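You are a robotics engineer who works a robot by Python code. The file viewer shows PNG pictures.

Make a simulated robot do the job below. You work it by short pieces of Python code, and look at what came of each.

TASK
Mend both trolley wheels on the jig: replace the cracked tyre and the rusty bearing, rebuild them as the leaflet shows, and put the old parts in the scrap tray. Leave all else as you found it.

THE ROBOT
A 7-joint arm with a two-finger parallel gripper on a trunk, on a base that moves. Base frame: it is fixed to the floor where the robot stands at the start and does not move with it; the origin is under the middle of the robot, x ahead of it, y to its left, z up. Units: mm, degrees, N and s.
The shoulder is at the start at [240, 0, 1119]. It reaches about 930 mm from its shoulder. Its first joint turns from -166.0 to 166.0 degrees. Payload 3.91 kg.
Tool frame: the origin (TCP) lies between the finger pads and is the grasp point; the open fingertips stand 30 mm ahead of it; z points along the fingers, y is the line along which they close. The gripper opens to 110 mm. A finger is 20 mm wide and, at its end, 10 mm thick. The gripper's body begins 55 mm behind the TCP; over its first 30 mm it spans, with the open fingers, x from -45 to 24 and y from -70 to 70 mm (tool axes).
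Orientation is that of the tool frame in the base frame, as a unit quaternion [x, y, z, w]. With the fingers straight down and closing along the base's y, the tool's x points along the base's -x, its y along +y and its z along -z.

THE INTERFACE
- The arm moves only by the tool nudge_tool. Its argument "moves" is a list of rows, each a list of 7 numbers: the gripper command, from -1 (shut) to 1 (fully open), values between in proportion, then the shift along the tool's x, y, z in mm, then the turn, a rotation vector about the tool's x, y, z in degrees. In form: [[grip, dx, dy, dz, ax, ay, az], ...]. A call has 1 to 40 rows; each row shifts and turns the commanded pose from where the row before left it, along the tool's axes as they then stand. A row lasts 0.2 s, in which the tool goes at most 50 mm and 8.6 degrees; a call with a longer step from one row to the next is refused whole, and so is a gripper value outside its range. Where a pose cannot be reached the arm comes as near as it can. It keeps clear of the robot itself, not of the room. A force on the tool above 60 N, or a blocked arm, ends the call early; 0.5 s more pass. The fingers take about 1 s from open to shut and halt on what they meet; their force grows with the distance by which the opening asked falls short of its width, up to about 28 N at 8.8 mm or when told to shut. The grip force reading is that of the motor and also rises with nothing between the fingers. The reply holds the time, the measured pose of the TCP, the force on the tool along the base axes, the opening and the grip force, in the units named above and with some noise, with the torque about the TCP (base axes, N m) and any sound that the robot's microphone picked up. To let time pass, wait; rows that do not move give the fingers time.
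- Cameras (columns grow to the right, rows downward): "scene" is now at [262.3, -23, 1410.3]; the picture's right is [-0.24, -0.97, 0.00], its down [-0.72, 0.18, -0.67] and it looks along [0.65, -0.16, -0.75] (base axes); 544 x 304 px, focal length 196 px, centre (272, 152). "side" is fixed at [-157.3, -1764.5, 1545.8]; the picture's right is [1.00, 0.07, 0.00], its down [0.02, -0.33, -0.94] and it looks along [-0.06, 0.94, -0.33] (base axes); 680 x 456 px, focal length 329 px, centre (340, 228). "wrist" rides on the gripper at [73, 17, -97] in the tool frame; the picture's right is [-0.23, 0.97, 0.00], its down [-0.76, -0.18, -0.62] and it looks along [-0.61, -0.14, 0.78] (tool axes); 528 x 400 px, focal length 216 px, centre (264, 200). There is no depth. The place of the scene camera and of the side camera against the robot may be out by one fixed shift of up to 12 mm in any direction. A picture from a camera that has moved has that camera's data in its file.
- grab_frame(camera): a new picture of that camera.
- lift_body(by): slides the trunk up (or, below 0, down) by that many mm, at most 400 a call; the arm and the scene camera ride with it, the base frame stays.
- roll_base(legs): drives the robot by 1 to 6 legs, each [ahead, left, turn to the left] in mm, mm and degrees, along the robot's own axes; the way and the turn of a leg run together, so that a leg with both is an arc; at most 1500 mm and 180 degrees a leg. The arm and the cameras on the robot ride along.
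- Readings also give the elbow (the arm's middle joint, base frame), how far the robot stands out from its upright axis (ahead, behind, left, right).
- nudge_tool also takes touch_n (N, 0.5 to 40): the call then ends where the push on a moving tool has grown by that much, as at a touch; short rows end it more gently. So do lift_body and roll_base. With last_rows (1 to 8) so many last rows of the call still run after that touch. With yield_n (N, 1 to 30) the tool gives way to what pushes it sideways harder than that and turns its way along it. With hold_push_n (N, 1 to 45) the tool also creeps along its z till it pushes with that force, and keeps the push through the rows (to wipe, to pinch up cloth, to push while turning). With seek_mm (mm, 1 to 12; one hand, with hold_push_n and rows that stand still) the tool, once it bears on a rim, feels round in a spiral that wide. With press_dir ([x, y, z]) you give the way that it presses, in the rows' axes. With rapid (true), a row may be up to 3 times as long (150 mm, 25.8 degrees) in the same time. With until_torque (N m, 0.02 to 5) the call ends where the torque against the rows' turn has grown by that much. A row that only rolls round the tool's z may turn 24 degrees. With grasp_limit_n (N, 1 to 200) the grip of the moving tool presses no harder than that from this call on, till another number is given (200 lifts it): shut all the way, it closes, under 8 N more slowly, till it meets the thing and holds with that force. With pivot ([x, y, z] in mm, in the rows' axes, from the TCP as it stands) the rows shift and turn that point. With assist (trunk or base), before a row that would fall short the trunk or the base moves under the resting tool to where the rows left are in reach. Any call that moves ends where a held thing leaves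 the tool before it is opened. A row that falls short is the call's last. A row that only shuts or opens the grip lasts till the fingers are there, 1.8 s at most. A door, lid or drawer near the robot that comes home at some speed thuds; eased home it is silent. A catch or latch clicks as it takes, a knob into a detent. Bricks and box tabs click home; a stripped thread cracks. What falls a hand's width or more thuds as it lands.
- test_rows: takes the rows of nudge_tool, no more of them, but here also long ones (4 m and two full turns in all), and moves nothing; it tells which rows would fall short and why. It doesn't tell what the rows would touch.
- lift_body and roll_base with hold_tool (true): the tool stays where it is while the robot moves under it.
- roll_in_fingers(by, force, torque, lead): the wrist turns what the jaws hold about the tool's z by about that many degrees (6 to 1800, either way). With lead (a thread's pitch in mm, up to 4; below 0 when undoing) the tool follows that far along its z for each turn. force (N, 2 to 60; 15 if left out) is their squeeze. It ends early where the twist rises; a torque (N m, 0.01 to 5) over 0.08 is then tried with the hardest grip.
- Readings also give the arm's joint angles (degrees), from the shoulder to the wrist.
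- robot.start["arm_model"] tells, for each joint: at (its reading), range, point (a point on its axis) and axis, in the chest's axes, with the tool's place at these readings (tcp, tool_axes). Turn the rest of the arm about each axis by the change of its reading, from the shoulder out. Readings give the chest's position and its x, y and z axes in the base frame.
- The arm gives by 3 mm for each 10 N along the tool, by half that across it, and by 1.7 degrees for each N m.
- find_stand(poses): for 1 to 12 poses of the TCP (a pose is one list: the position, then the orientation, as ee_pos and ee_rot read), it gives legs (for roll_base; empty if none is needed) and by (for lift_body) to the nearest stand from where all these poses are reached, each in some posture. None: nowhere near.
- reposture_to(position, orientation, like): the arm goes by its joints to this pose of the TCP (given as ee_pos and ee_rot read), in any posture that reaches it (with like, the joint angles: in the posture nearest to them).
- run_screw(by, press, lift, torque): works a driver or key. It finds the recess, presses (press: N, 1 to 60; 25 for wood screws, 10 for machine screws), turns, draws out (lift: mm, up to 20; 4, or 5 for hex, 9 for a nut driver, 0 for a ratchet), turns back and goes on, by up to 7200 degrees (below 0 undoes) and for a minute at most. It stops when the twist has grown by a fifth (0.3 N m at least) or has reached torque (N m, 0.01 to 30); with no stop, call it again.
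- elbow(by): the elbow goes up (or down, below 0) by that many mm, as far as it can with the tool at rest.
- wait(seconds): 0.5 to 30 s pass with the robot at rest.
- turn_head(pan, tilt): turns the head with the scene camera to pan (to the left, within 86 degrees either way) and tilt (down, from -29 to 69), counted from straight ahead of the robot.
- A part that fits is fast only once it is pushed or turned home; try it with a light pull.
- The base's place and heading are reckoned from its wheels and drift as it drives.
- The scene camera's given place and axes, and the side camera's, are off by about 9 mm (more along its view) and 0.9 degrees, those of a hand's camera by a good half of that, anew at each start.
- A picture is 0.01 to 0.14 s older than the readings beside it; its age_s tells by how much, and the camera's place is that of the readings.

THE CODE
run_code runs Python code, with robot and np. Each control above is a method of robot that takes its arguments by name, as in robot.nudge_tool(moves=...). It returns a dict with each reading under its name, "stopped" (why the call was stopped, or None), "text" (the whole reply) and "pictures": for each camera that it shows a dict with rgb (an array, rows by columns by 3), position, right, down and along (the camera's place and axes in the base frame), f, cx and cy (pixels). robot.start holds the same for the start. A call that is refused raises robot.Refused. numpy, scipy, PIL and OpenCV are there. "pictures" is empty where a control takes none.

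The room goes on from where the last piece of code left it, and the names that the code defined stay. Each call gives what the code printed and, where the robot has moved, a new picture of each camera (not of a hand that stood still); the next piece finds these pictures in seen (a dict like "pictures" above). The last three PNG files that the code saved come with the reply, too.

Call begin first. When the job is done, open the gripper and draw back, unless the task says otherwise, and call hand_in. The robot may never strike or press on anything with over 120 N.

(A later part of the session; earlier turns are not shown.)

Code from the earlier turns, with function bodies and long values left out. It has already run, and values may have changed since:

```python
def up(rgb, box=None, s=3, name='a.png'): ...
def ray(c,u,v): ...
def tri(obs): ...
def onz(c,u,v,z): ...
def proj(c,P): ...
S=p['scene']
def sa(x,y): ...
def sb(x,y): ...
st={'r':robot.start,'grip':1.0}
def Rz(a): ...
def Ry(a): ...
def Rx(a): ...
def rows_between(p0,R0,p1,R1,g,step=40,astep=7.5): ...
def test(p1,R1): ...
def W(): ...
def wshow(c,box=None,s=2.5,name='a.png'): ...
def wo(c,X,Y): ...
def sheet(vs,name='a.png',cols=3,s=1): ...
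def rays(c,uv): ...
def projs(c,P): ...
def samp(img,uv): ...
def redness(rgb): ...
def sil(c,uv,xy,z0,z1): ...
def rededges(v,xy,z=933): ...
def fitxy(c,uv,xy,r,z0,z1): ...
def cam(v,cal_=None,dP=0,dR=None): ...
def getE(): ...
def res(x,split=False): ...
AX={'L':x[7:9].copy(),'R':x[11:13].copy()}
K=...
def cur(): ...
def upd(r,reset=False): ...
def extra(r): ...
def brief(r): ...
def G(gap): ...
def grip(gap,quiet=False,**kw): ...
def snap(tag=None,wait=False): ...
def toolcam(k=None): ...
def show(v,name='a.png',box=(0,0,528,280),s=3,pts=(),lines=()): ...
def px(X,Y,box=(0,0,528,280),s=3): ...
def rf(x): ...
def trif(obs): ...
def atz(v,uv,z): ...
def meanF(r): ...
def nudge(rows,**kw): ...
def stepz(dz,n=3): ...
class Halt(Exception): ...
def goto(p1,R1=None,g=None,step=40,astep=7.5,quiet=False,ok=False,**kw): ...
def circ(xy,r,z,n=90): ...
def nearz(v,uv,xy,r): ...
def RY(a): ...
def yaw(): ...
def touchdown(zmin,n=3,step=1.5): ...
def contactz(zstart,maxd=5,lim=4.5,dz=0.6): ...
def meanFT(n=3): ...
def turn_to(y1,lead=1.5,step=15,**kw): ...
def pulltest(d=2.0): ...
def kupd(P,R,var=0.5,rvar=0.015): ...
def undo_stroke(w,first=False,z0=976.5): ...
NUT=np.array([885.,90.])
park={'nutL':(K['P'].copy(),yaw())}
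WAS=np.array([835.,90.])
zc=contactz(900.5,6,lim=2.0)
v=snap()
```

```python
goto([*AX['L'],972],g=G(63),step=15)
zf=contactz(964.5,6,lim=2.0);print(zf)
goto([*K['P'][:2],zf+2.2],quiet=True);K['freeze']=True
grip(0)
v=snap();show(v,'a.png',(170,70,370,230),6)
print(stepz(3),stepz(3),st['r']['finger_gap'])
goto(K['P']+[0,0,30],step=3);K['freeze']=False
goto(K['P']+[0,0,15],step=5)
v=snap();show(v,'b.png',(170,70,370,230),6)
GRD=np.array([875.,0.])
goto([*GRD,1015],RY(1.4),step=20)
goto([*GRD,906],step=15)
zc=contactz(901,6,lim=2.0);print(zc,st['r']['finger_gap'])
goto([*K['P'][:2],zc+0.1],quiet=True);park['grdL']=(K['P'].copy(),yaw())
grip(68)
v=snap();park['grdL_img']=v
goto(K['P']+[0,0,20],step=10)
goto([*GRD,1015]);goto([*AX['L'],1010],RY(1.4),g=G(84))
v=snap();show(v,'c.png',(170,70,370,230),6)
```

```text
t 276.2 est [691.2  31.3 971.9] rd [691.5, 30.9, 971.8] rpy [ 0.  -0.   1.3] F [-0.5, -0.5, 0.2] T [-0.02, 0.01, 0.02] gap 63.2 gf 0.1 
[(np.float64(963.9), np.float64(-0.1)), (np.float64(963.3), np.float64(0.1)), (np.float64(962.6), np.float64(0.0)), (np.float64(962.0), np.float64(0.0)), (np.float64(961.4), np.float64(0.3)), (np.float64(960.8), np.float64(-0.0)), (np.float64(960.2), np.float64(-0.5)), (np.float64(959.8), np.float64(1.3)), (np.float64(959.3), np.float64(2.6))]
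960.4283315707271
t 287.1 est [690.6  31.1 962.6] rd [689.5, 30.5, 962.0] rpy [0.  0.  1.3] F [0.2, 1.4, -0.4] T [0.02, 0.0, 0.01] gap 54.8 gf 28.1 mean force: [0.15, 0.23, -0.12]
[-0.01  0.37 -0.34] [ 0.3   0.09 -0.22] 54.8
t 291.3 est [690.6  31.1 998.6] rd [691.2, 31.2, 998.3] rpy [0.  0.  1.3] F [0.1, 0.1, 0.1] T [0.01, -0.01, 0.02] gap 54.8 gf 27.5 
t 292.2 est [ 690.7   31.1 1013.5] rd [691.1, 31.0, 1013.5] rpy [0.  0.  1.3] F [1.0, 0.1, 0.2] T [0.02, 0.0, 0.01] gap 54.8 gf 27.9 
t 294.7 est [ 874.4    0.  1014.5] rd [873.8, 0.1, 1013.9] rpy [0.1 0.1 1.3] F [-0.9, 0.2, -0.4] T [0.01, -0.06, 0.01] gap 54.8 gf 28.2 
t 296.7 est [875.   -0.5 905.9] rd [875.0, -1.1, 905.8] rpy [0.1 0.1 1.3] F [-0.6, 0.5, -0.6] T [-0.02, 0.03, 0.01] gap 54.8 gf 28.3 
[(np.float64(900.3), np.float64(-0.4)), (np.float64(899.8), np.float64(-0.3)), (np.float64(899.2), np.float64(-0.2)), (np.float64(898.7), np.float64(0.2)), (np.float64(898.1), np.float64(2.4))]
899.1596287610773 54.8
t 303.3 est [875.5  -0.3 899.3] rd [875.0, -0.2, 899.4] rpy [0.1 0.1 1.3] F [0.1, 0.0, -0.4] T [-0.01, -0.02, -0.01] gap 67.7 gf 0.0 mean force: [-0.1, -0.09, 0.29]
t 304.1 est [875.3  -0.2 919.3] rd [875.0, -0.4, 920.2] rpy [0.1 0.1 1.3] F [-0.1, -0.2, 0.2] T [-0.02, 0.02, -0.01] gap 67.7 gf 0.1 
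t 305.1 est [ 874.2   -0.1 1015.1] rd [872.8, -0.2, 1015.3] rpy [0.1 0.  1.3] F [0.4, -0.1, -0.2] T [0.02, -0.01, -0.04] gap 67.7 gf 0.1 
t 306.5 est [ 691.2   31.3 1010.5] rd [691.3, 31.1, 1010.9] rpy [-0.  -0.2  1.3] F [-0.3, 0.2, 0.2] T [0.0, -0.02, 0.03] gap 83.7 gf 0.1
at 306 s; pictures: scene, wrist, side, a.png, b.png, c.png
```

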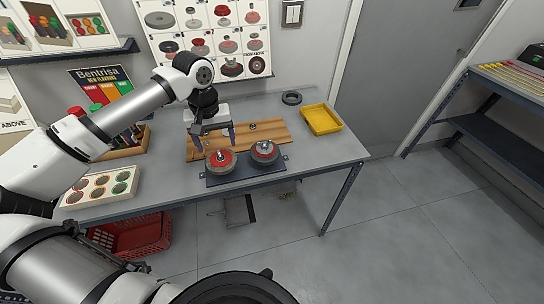

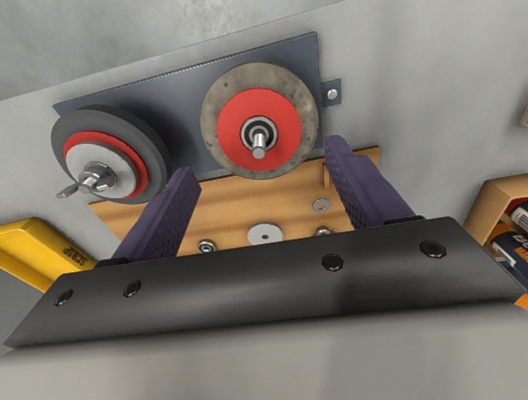

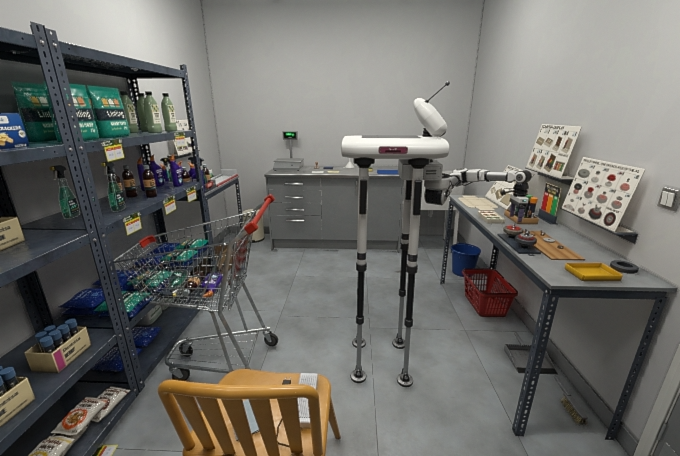

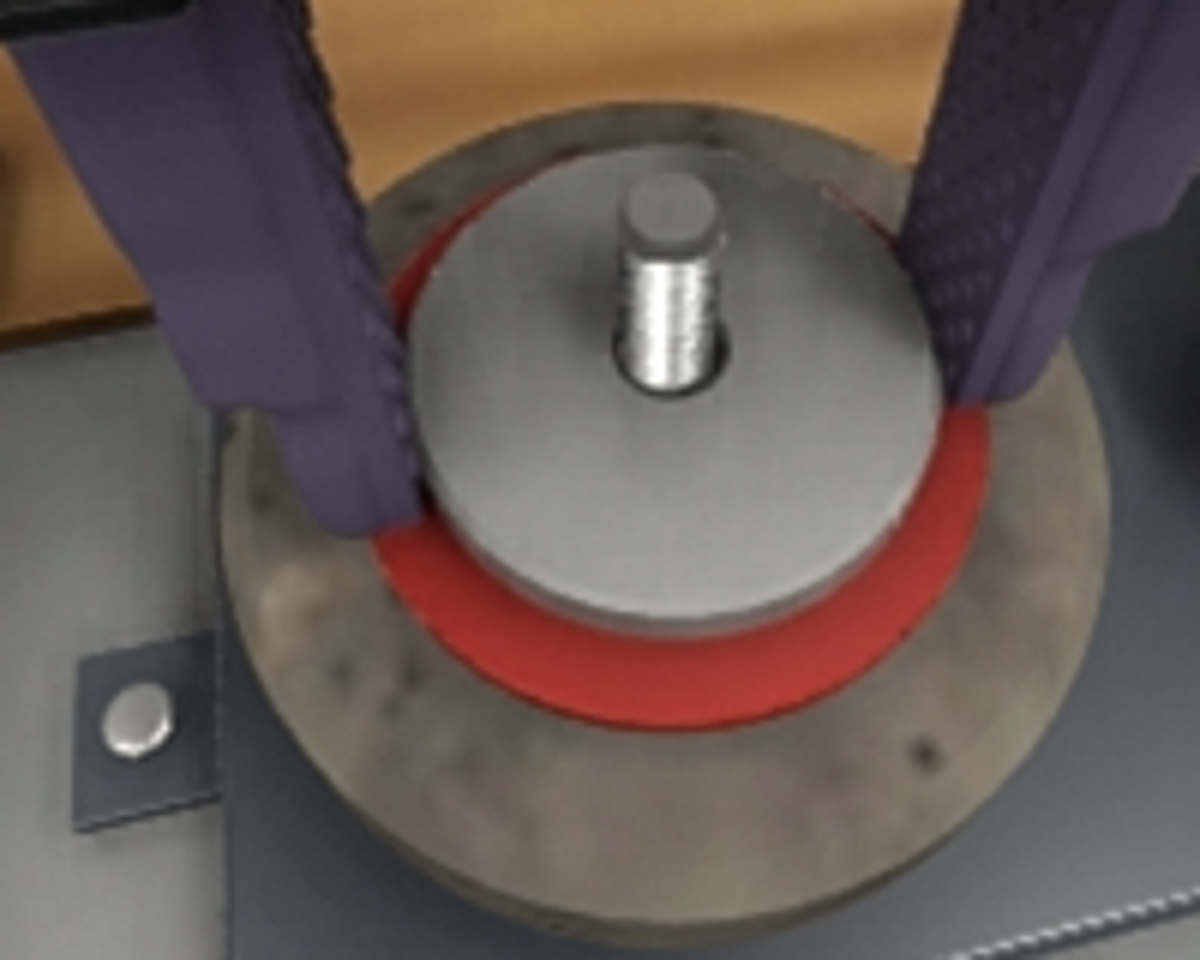

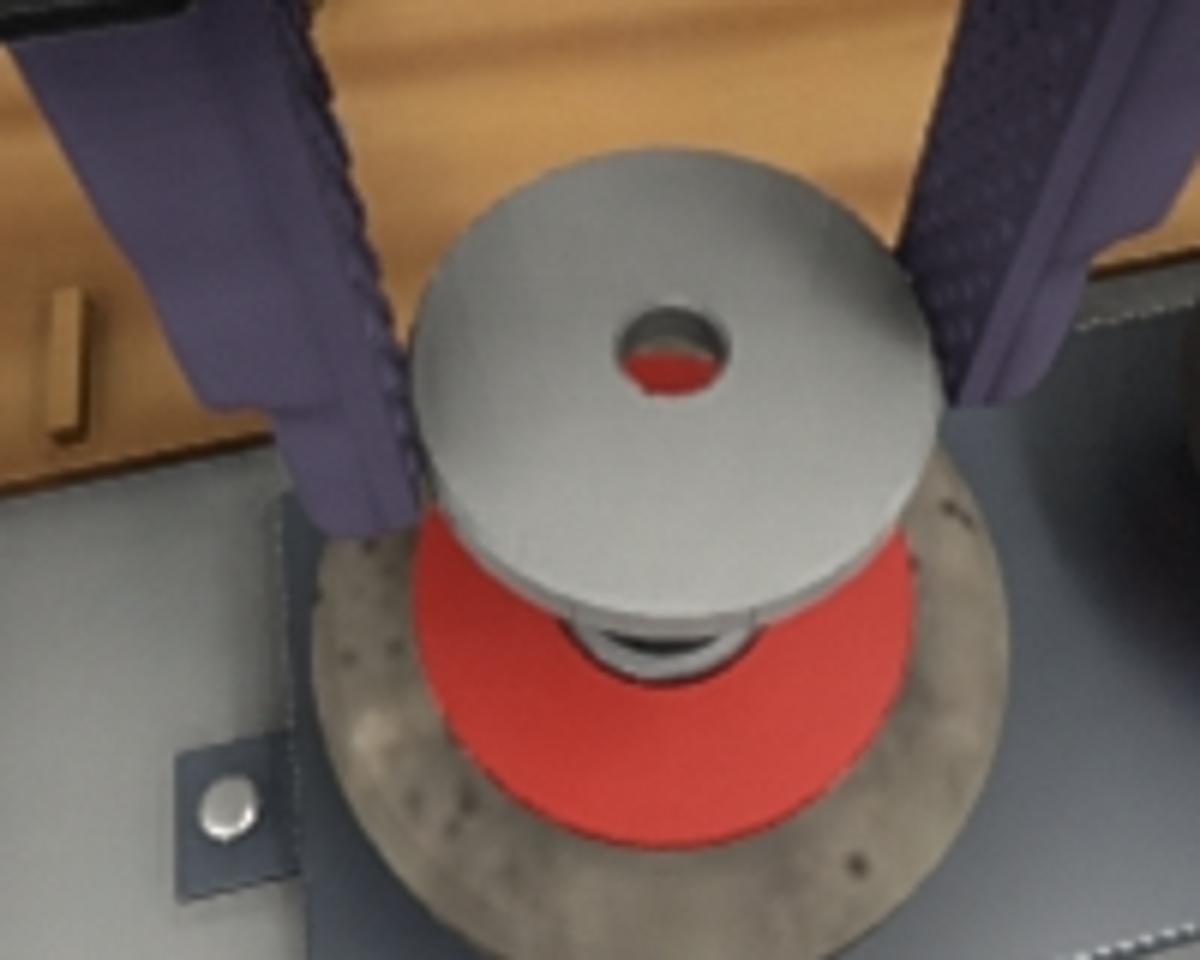

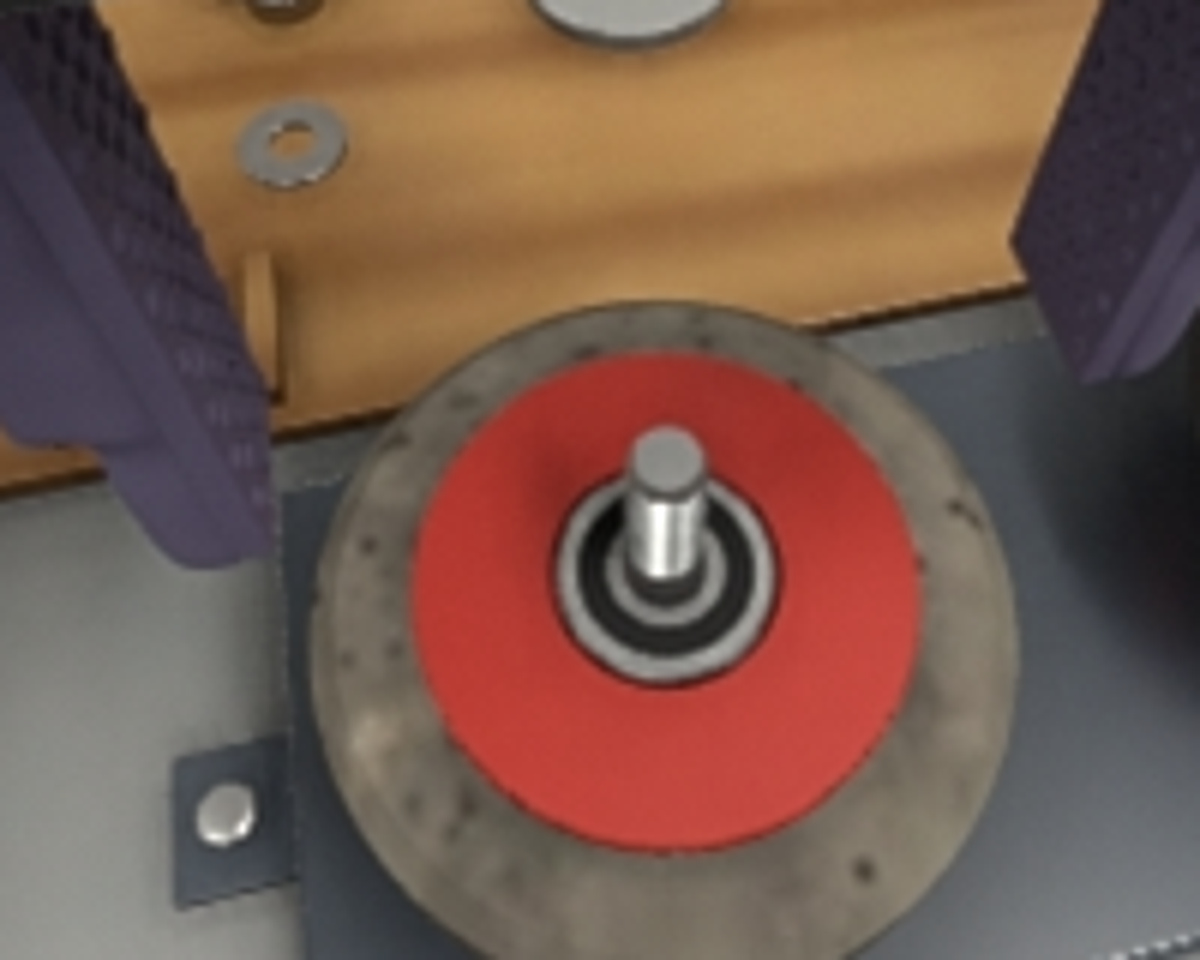

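```python
goto([*AX['L'],966],g=G(80),step=15)
zt=contactz(960,6,lim=2.0);print(zt)
goto([*K['P'][:2],zt+0.2],quiet=True);K['freeze']=True
grip(0)
v=snap();park['hubL_on']=v;show(v,'a.png',(170,70,370,230),6)
for i in range(4):print(stepz(2),st['r']['finger_gap'])
v=snap();show(v,'b.png',(170,70,370,230),6)
```

```text
t 307.5 est [691.   31.2 965.6] rd [691.0, 30.5, 964.7] rpy [ 0.  -0.2  1.5] F [0.5, 0.5, 0.0] T [0.01, 0.01, 0.0] gap 79.9 gf 0.0 
[(np.float64(959.0), np.float64(0.2)), (np.float64(958.4), np.float64(-0.1)), (np.float64(957.5), np.float64(-0.3)), (np.float64(956.7), np.float64(0.2)), (np.float64(956.1), np.float64(0.5)), (np.float64(955.5), np.float64(2.2))]
956.4471325222262
t 315.2 est [691.3  30.6 956.6] rd [691.1, 30.4, 955.7] rpy [ 0.  -0.1  1.6] F [0.0, 0.5, 0.4] T [0.01, -0.04, 0.01] gap 69.1 gf 28.3 mean force: [-0.06, 0.15, 0.2]
[ 0.32  0.13 -0.63] 69.1
[-0.26  0.68 -0.69] 69.1
[-0.22 -0.02 -0.25] 69.1
[-0.03 -0.13 -0.61] 69.1
at 319 s; pictures: scene, wrist, side, a.png, b.png
```

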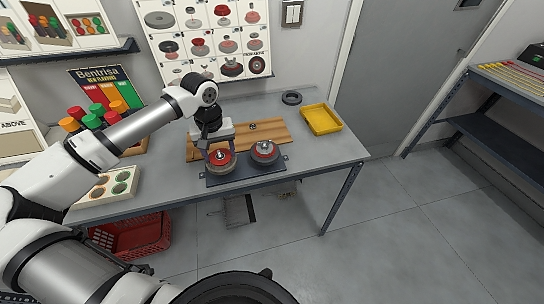

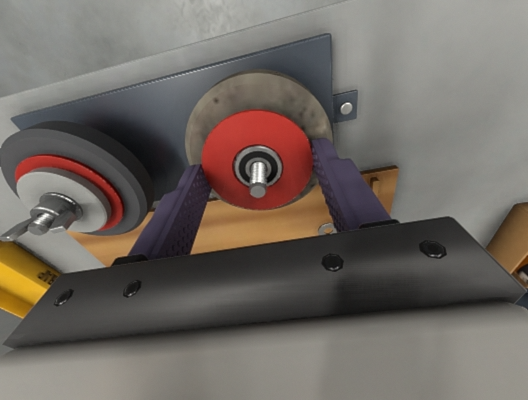

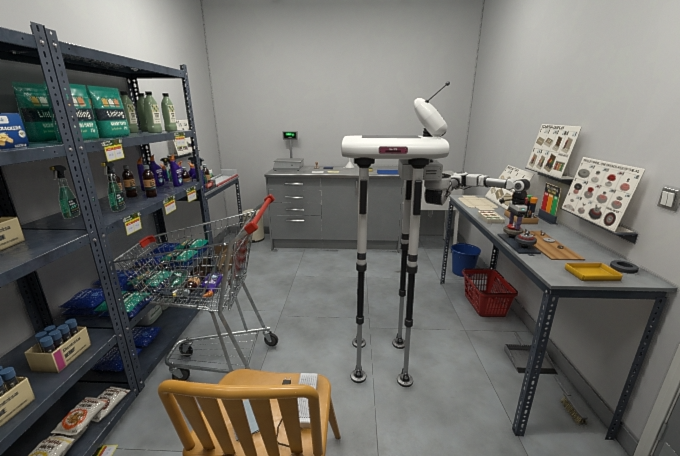

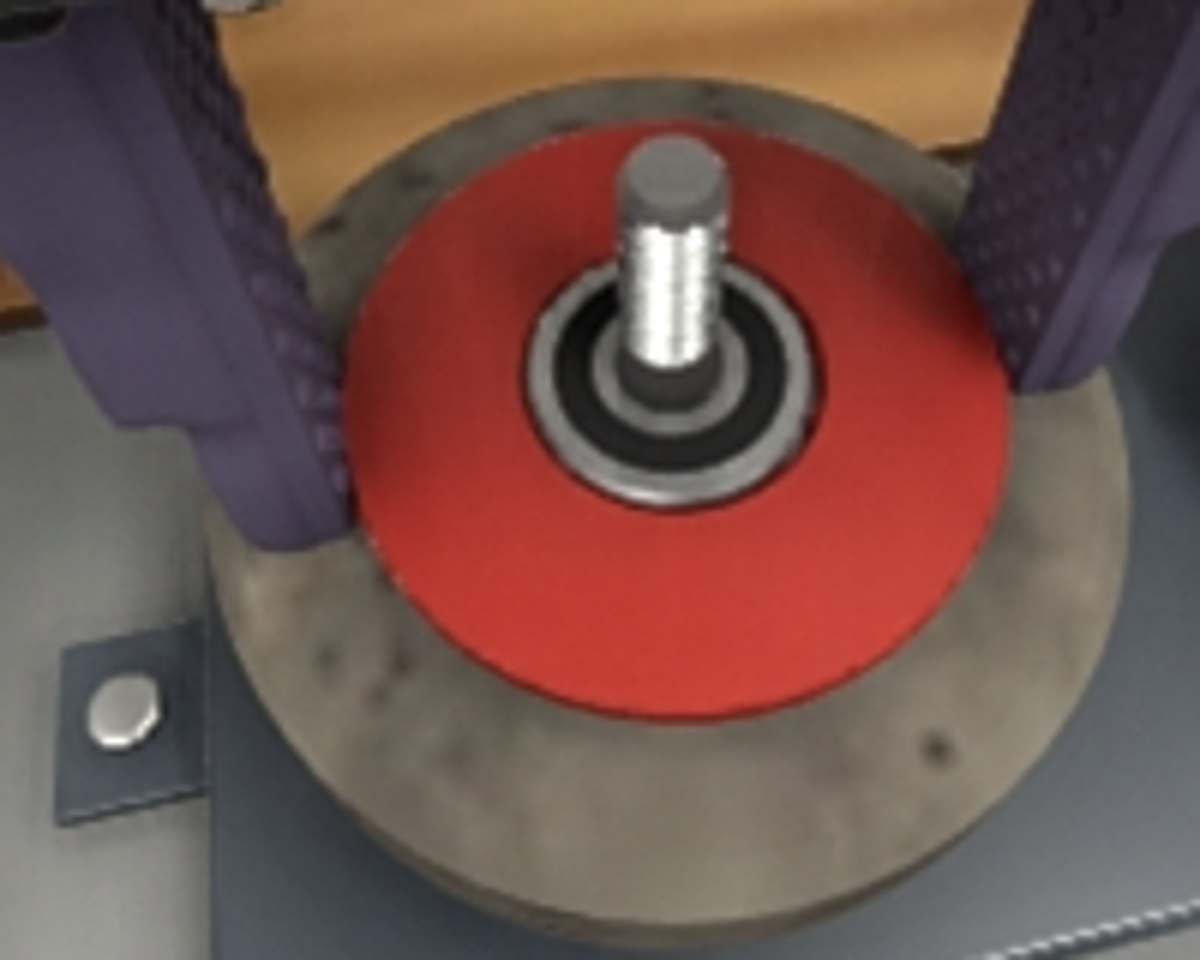

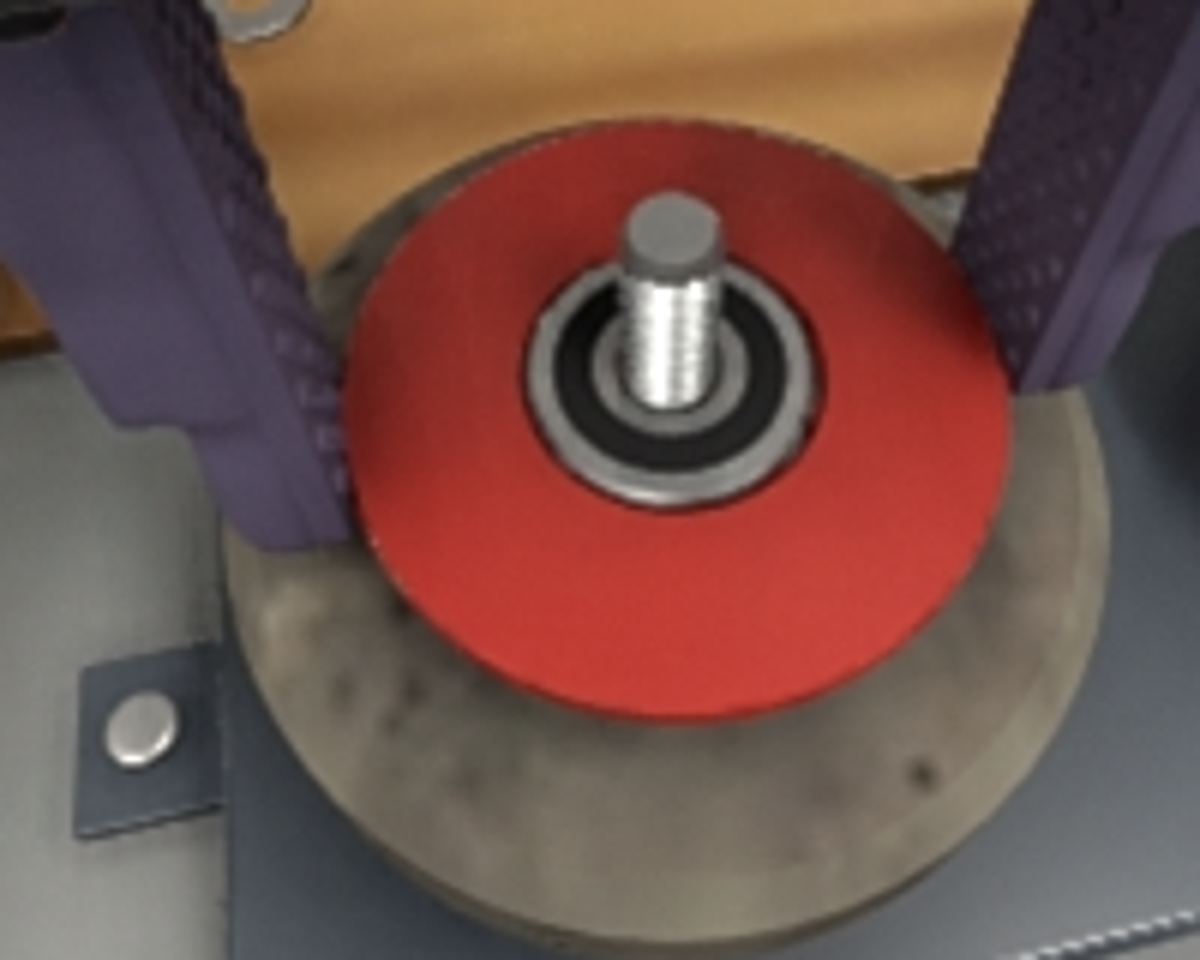

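```python
goto(K['P']+[0,0,46],step=3);K['freeze']=False
goto(K['P']+[0,0,20],step=5)
v=snap();show(v,'a.png',(170,70,370,230),6)
HUB=np.array([808.,-45.])
goto([*HUB,1030],RY(1.4),step=15)
goto([*HUB,920],step=12)
zc=contactz(913,10,lim=2.0);print(zc,st['r']['finger_gap'])
goto([*K['P'][:2],zc],quiet=True);park['hubL']=(K['P'].copy(),yaw())
grip(82)
v=snap();park['hubL_img']=v;show(v,'b.png',(170,70,370,230),6)
goto(K['P']+[0,0,20],step=10)
goto([*HUB,1015]);goto([*AX['L'],1005],RY(1.4),g=1)
v=snap();show(v,'c.png',(170,70,370,230),6)
```

```text
t 322.3 est [ 691.3   30.6 1010.6] rd [692.3, 30.7, 1011.1] rpy [ 0.  -0.1  1.6] F [-0.6, 0.3, -0.5] T [0.01, -0.04, -0.01] gap 69.1 gf 27.4 
t 323.4 est [ 691.4   31.  1030.9] rd [691.8, 31.9, 1031.5] rpy [ 0.  -0.1  1.6] F [0.4, 1.4, -1.1] T [0.02, 0.01, -0.04] gap 69.1 gf 27.0 
t 326.0 est [ 808.1  -45.3 1030.2] rd [808.3, -45.6, 1030.4] rpy [ 0.  -0.   1.3] F [-0.1, 0.0, 0.2] T [-0.01, 0.03, 0.01] gap 69.1 gf 28.2 
t 329.0 est [808.8 -44.8 920.6] rd [809.7, -44.5, 921.2] rpy [0.  0.  1.3] F [-0.5, -0.3, -1.0] T [0.02, -0.03, -0.01] gap 69.1 gf 27.3 
[(np.float64(912.2), np.float64(-0.5)), (np.float64(911.7), np.float64(-1.0)), (np.float64(911.1), np.float64(-0.8)), (np.float64(910.5), np.float64(-0.7)), (np.float64(909.8), np.float64(-0.3)), (np.float64(909.2), np.float64(-0.0)), (np.float64(908.8), np.float64(1.8)), (np.float64(908.2), np.float64(2.4))]
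909.2050420453979 69.1
t 338.3 est [808.7 -44.7 909.2] rd [808.6, -45.3, 909.3] rpy [0.1 0.1 1.3] F [-0.2, -0.7, -0.1] T [0.05, -0.01, -0.02] gap 81.8 gf 0.0 mean force: [0.05, -0.11, 0.63]
t 339.1 est [808.5 -44.5 929. ] rd [808.5, -43.7, 928.6] rpy [0.1 0.1 1.3] F [0.5, 0.3, -0.6] T [0.0, 0.01, -0.01] gap 81.8 gf 0.1 
t 340.3 est [ 808.   -44.8 1015.1] rd [808.0, -44.3, 1015.4] rpy [0.1 0.  1.3] F [0.6, 0.9, 0.0] T [0.01, 0.0, 0.01] gap 81.8 gf 0.1 
t 341.5 est [ 691.2   31.  1005.1] rd [691.4, 30.3, 1005.2] rpy [-0.  -0.   1.3] F [-0.1, 0.3, 0.0] T [-0.01, -0.05, -0.01] gap 110.0 gf 0.0
at 341 s; pictures: scene, wrist, side, a.png, b.png, c.png
```

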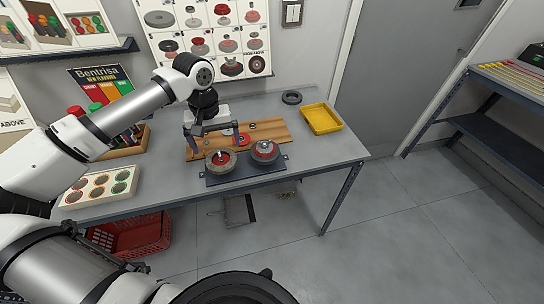

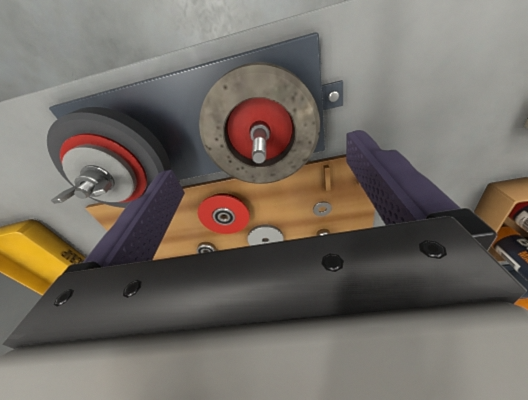

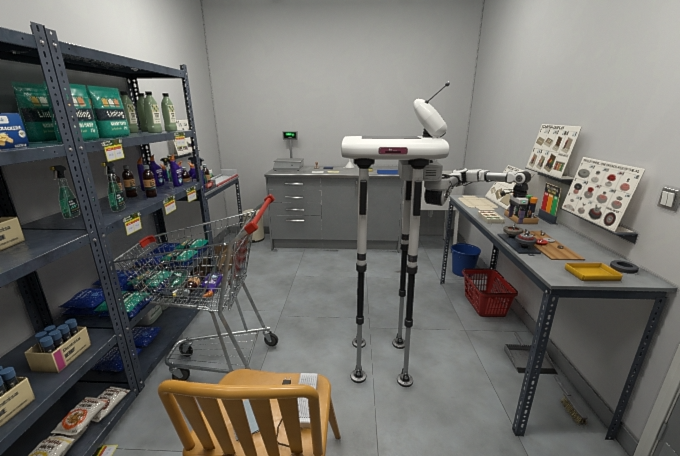

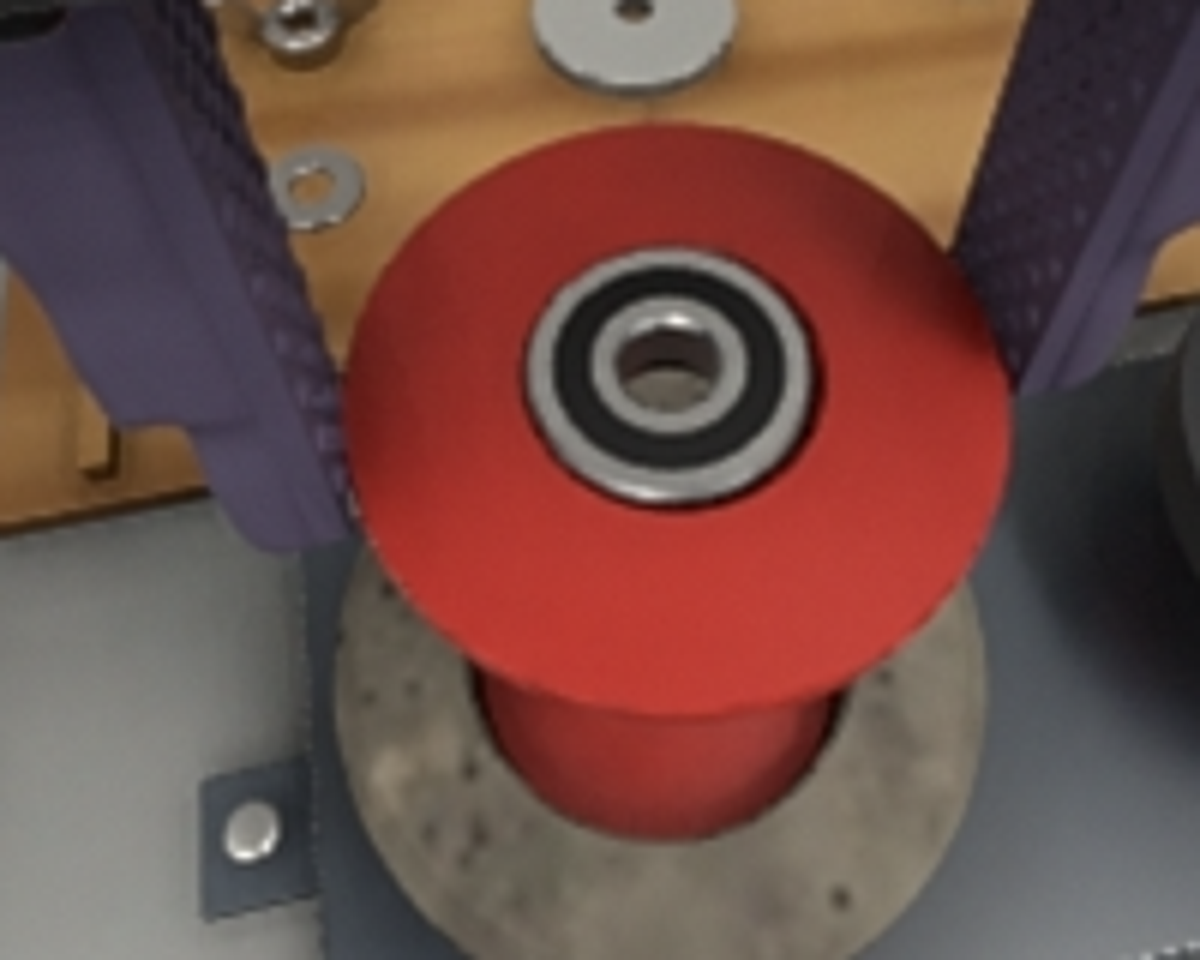

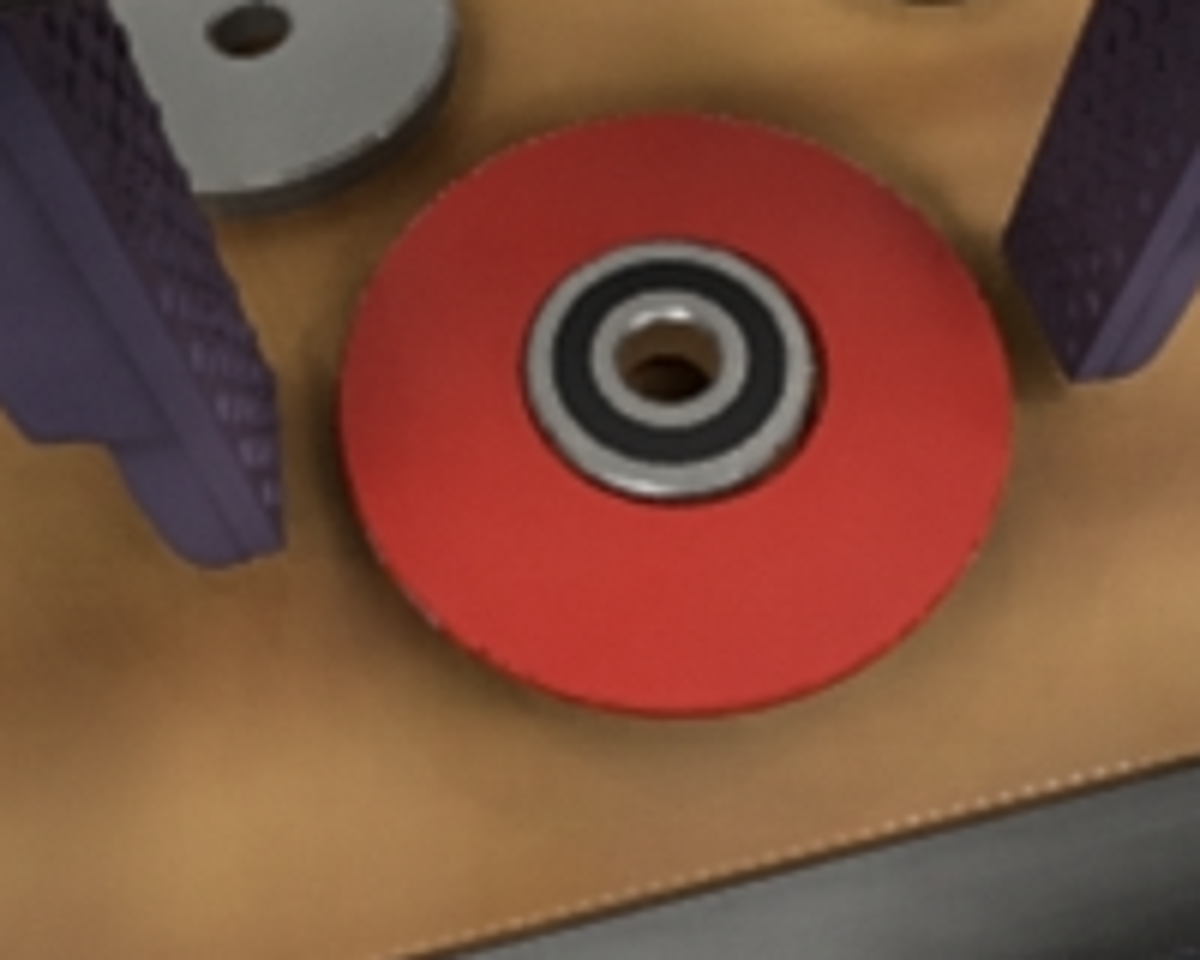

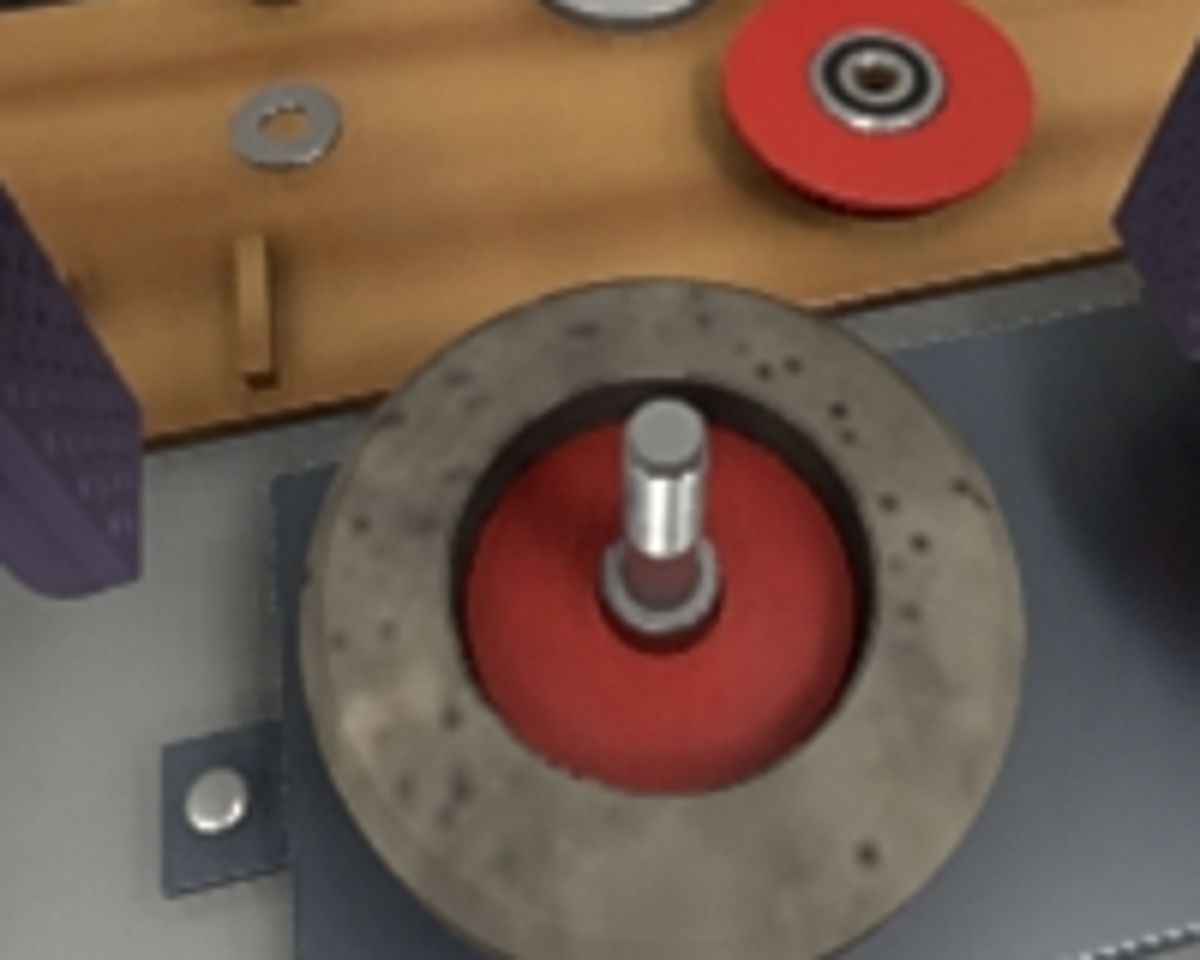

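```python
goto([*AX['L'],1060]);goto([800,-300,1060],RY(1.4))
t1=snap(wait=True);show(t1,'a.png')
goto([880,-400,1040],RY(1.4))
t2=snap(wait=True);show(t2,'b.png')
test([1000,-320,1000],RY(-20));test([1040,-317,900],RY(-20));test([1040,-317,900],RY(1.4))
print(robot.find_stand(poses=[[1045,-317,900,0,1,0,0]])['text'])
```

```text
t 342.4 est [ 691.1   32.3 1060.2] rd [691.1, 33.6, 1060.5] rpy [ 0.  -0.1  1.3] F [0.3, -0.6, -0.6] T [-0.01, 0.0, -0.01] gap 110.0 gf 0.0 
t 344.6 est [ 800.1 -299.7 1060.1] rd [800.1, -299.5, 1060.1] rpy [ 0.1 -0.   1.3] F [-0.4, 0.9, 0.4] T [0.04, -0.04, -0.01] gap 110.0 gf 0.1 
  (tracker reset, off by [-29.1  35.8   8.1] [-0.  0. -0.] )
t 346.4 est [ 850.9 -364.2 1048.1] rd [850.9, -364.2, 1048.1] rpy [0.  0.  1.4] F [-0.7, 0.2, 0.9] T [0.03, 0.01, 0.01] gap 110.0 gf 0.1 out of reach, approached as far as the arm can: row 3 (row 3: the arm is stretched; short by 15.0 mm and 0.0 degrees)
Traceback (most recent call last):
  File "code31", line 4, in <module>
    goto([880,-400,1040],RY(1.4))
    ~~~~^^^^^^^^^^^^^^^^^^^^^^^^^
  File "code18", line 12, in goto
    if not ok and ('out of reach' in r['text'] or (r['stopped'] and 'touch_n' not in kw and 'until_torque' not in kw)):raise Halt(extra(r))
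                                                                                                                       ^^^^^^^^^^^^^^^^^^^^
Halt: out of reach, approached as far as the arm can: row 3 (row 3: the arm is stretched; short by 15.0 mm and 0.0 degrees)
at 346 s; pictures: scene, wrist, side, a.png
```

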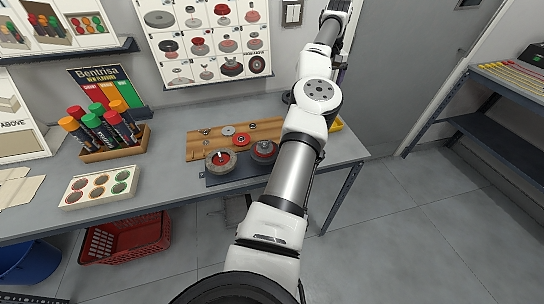

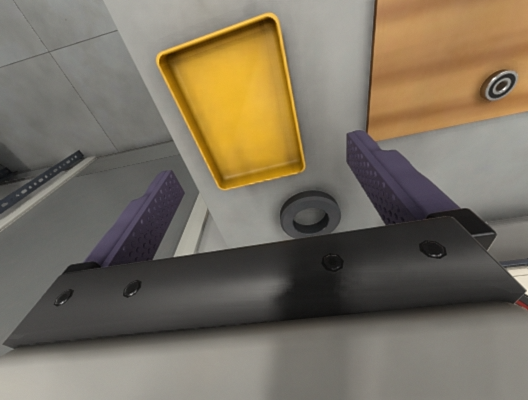

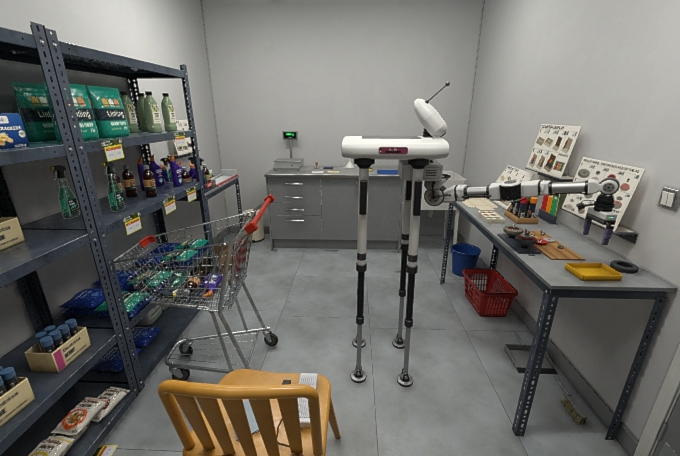

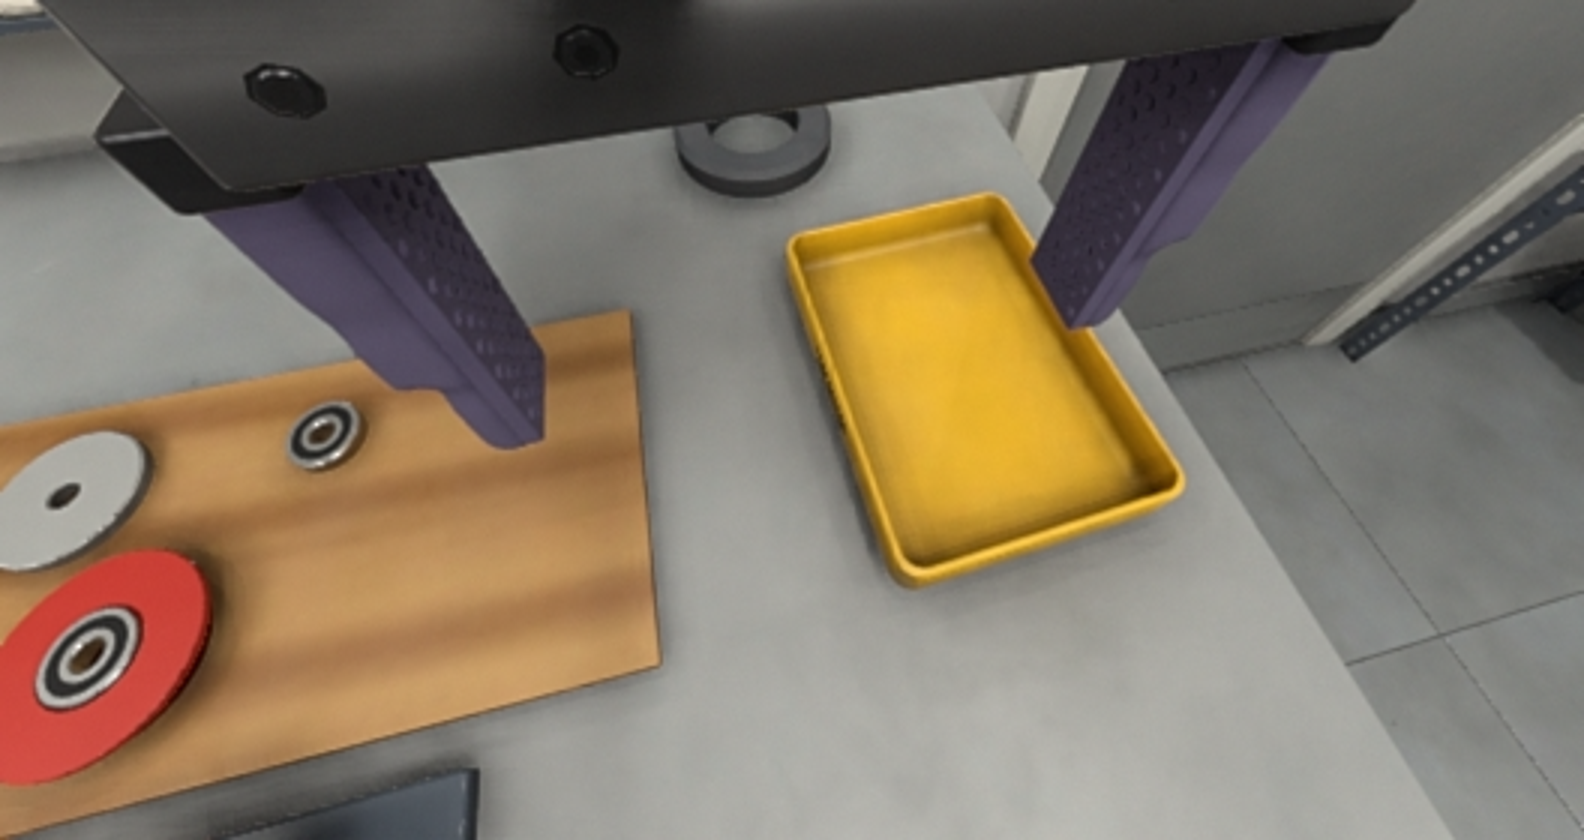

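```python
t2=snap(wait=True);show(t2,'a.png')
for n,a,b in [('near-left',(908,577),(271.5,15)),('near-right',(1180,487),(160,55)),('far-left',(791,240),(303,169)),('far-right',(992,195),(221,188))]:
    print(n,trif([(t1,px(*a)),(t2,b)]), atz(t1,px(*a),890).round(1),atz(t2,b,890).round(1))
print(atz(t2,(311,211),885))
```

```text
near-left (array([ 775.53, -337.32,  876.4 ]), [1.1, 1.1]) [ 774.3 -333.9  890. ] [ 775.2 -338.5  890. ]
near-right (array([ 783.02, -449.31,  893.47]), [0.1, 0.1]) [ 783.7 -451.4  890. ] [ 782.9 -450.8  890. ]
far-left (array([ 941.72, -324.07,  885.44]), [0.8, 0.8]) [ 939.1 -323.   890. ] [ 938.2 -324.9  890. ]
far-right (array([ 955.17, -445.9 ,  878.64]), [1.9, 1.9]) [ 947.9 -438.3  890. ] [ 946.2 -442.6  890. ]
[1019.73017426 -318.7997976   885.        ]
at 347 s; pictures: scene, wrist, side, a.png
```

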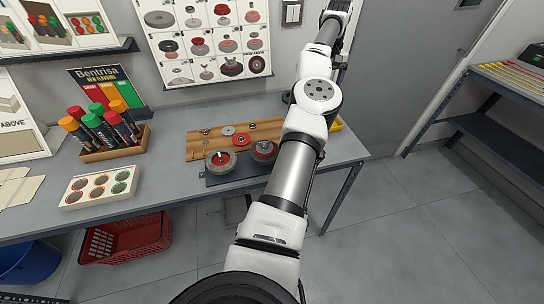

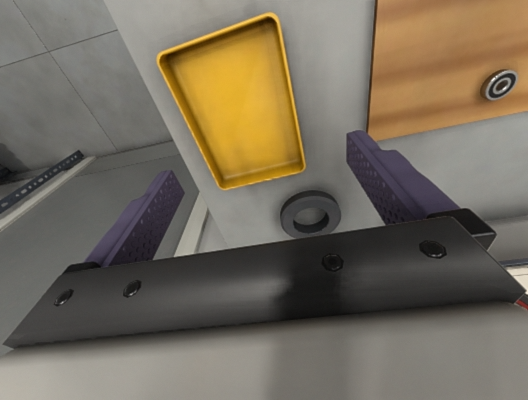

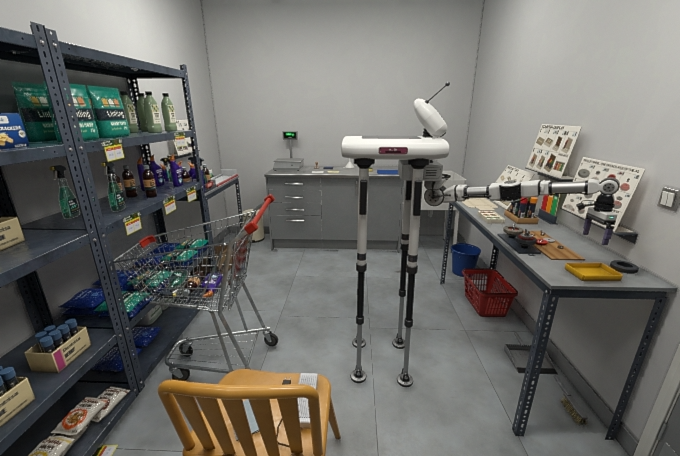

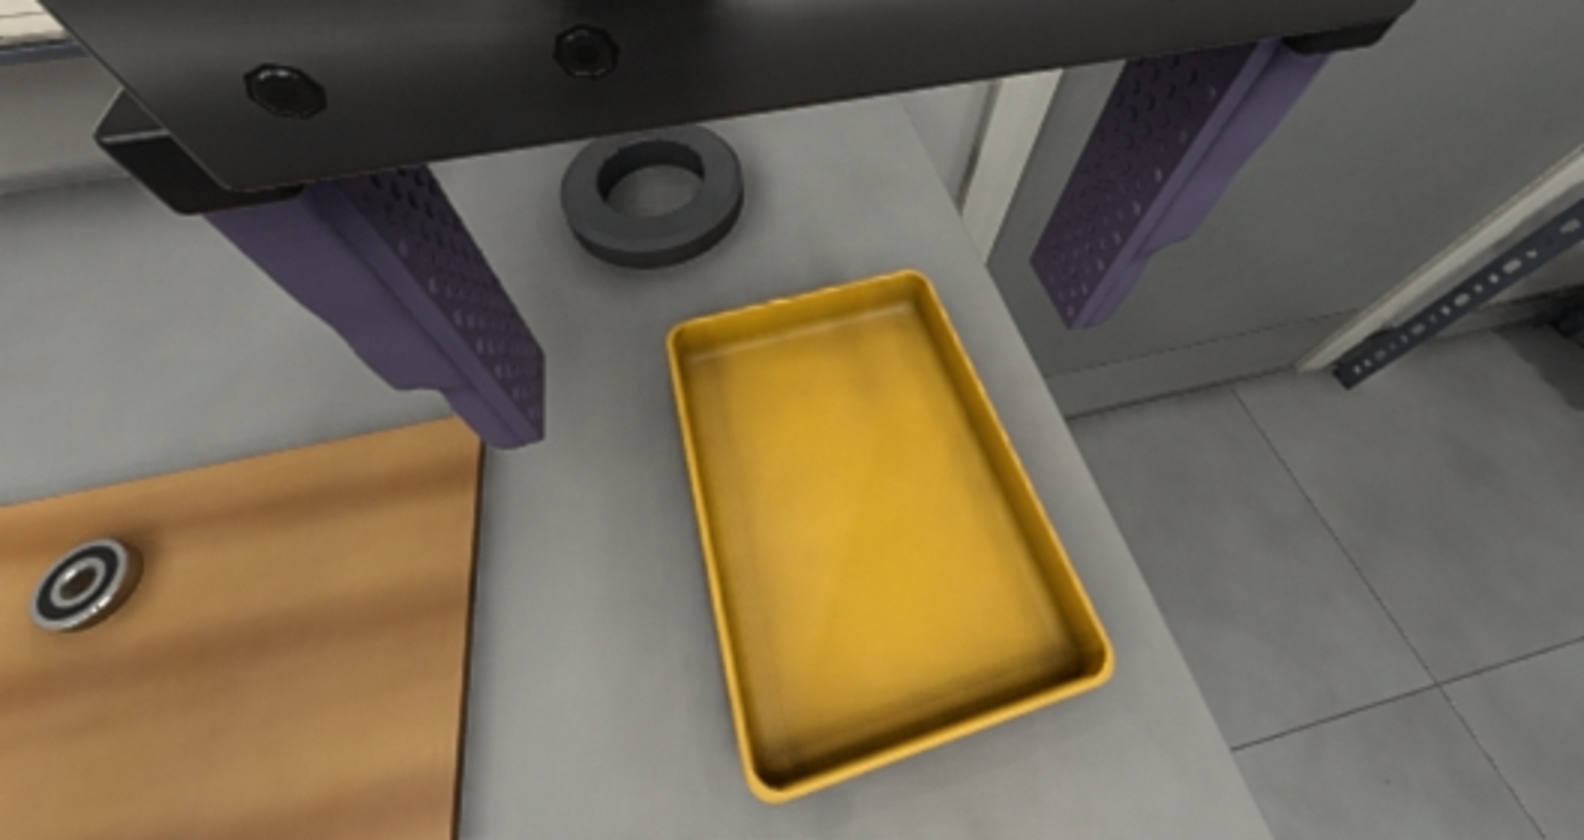

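```python
goto([640,-20,1100],RY(1.4))
pre=[]
for pos in ([700,-40,1040],):
    goto(pos,RY(1.4));pre.append(snap(wait=True))
goto([600,60,1100],RY(1.4))
r=upd(robot.roll_base(legs=[[120,-140,0]]),reset=True);print(r['text'])
```

```text
t 349.9 est [ 639.5  -19.  1100. ] rd [639.2, -18.6, 1100.0] rpy [-0.2 -0.1  1.5] F [0.5, -0.3, 0.6] T [0.02, 0.02, 0.0] gap 110.0 gf 0.1 
t 351.0 est [ 699.6  -40.7 1040.1] rd [699.3, -41.4, 1040.1] rpy [0.  0.1 1.4] F [0.0, 0.7, -0.2] T [0.02, 0.0, -0.01] gap 110.0 gf 0.0 
t 352.7 est [ 599.6   60.5 1100.1] rd [599.2, 61.1, 1100.3] rpy [-0.   0.   1.4] F [0.3, 0.4, 0.6] T [-0.04, 0.01, 0.01] gap 110.0 gf 0.0 
t: 354.7
ee_pos: [718.5, -81.2, 1099.4]
ee_rot: [-0.012, 1.0, 0.0, -0.001]
contact_force: [-0.6, 0.2, -0.8]
ft_torque: [0.01, -0.04, -0.01]
finger_gap: 110.0
grip_force: 0.2
joint angles: [-74.3, 104.7, 66.8, 122.2, 64.7, 100.9, 125.2]
elbow: [482.2, 182.7, 1224.0]
trunk travel left (down, up): [-633.0, 50.0]
robot x, y, heading: [117.2, -138.3, -0.3]
stands out: [650.0, 340.0, 394.0, 340.0]
chest position: [259.3, -140.6, 1118.2]
chest axes: [[1.0, -0.0017, -0.0001], [0.0017, 1.0, 0.0002], [0.0001, -0.0002, 1.0]]
head pan, tilt: [-14.0, 48.2]
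at 355 s; pictures: scene, wrist, side
```

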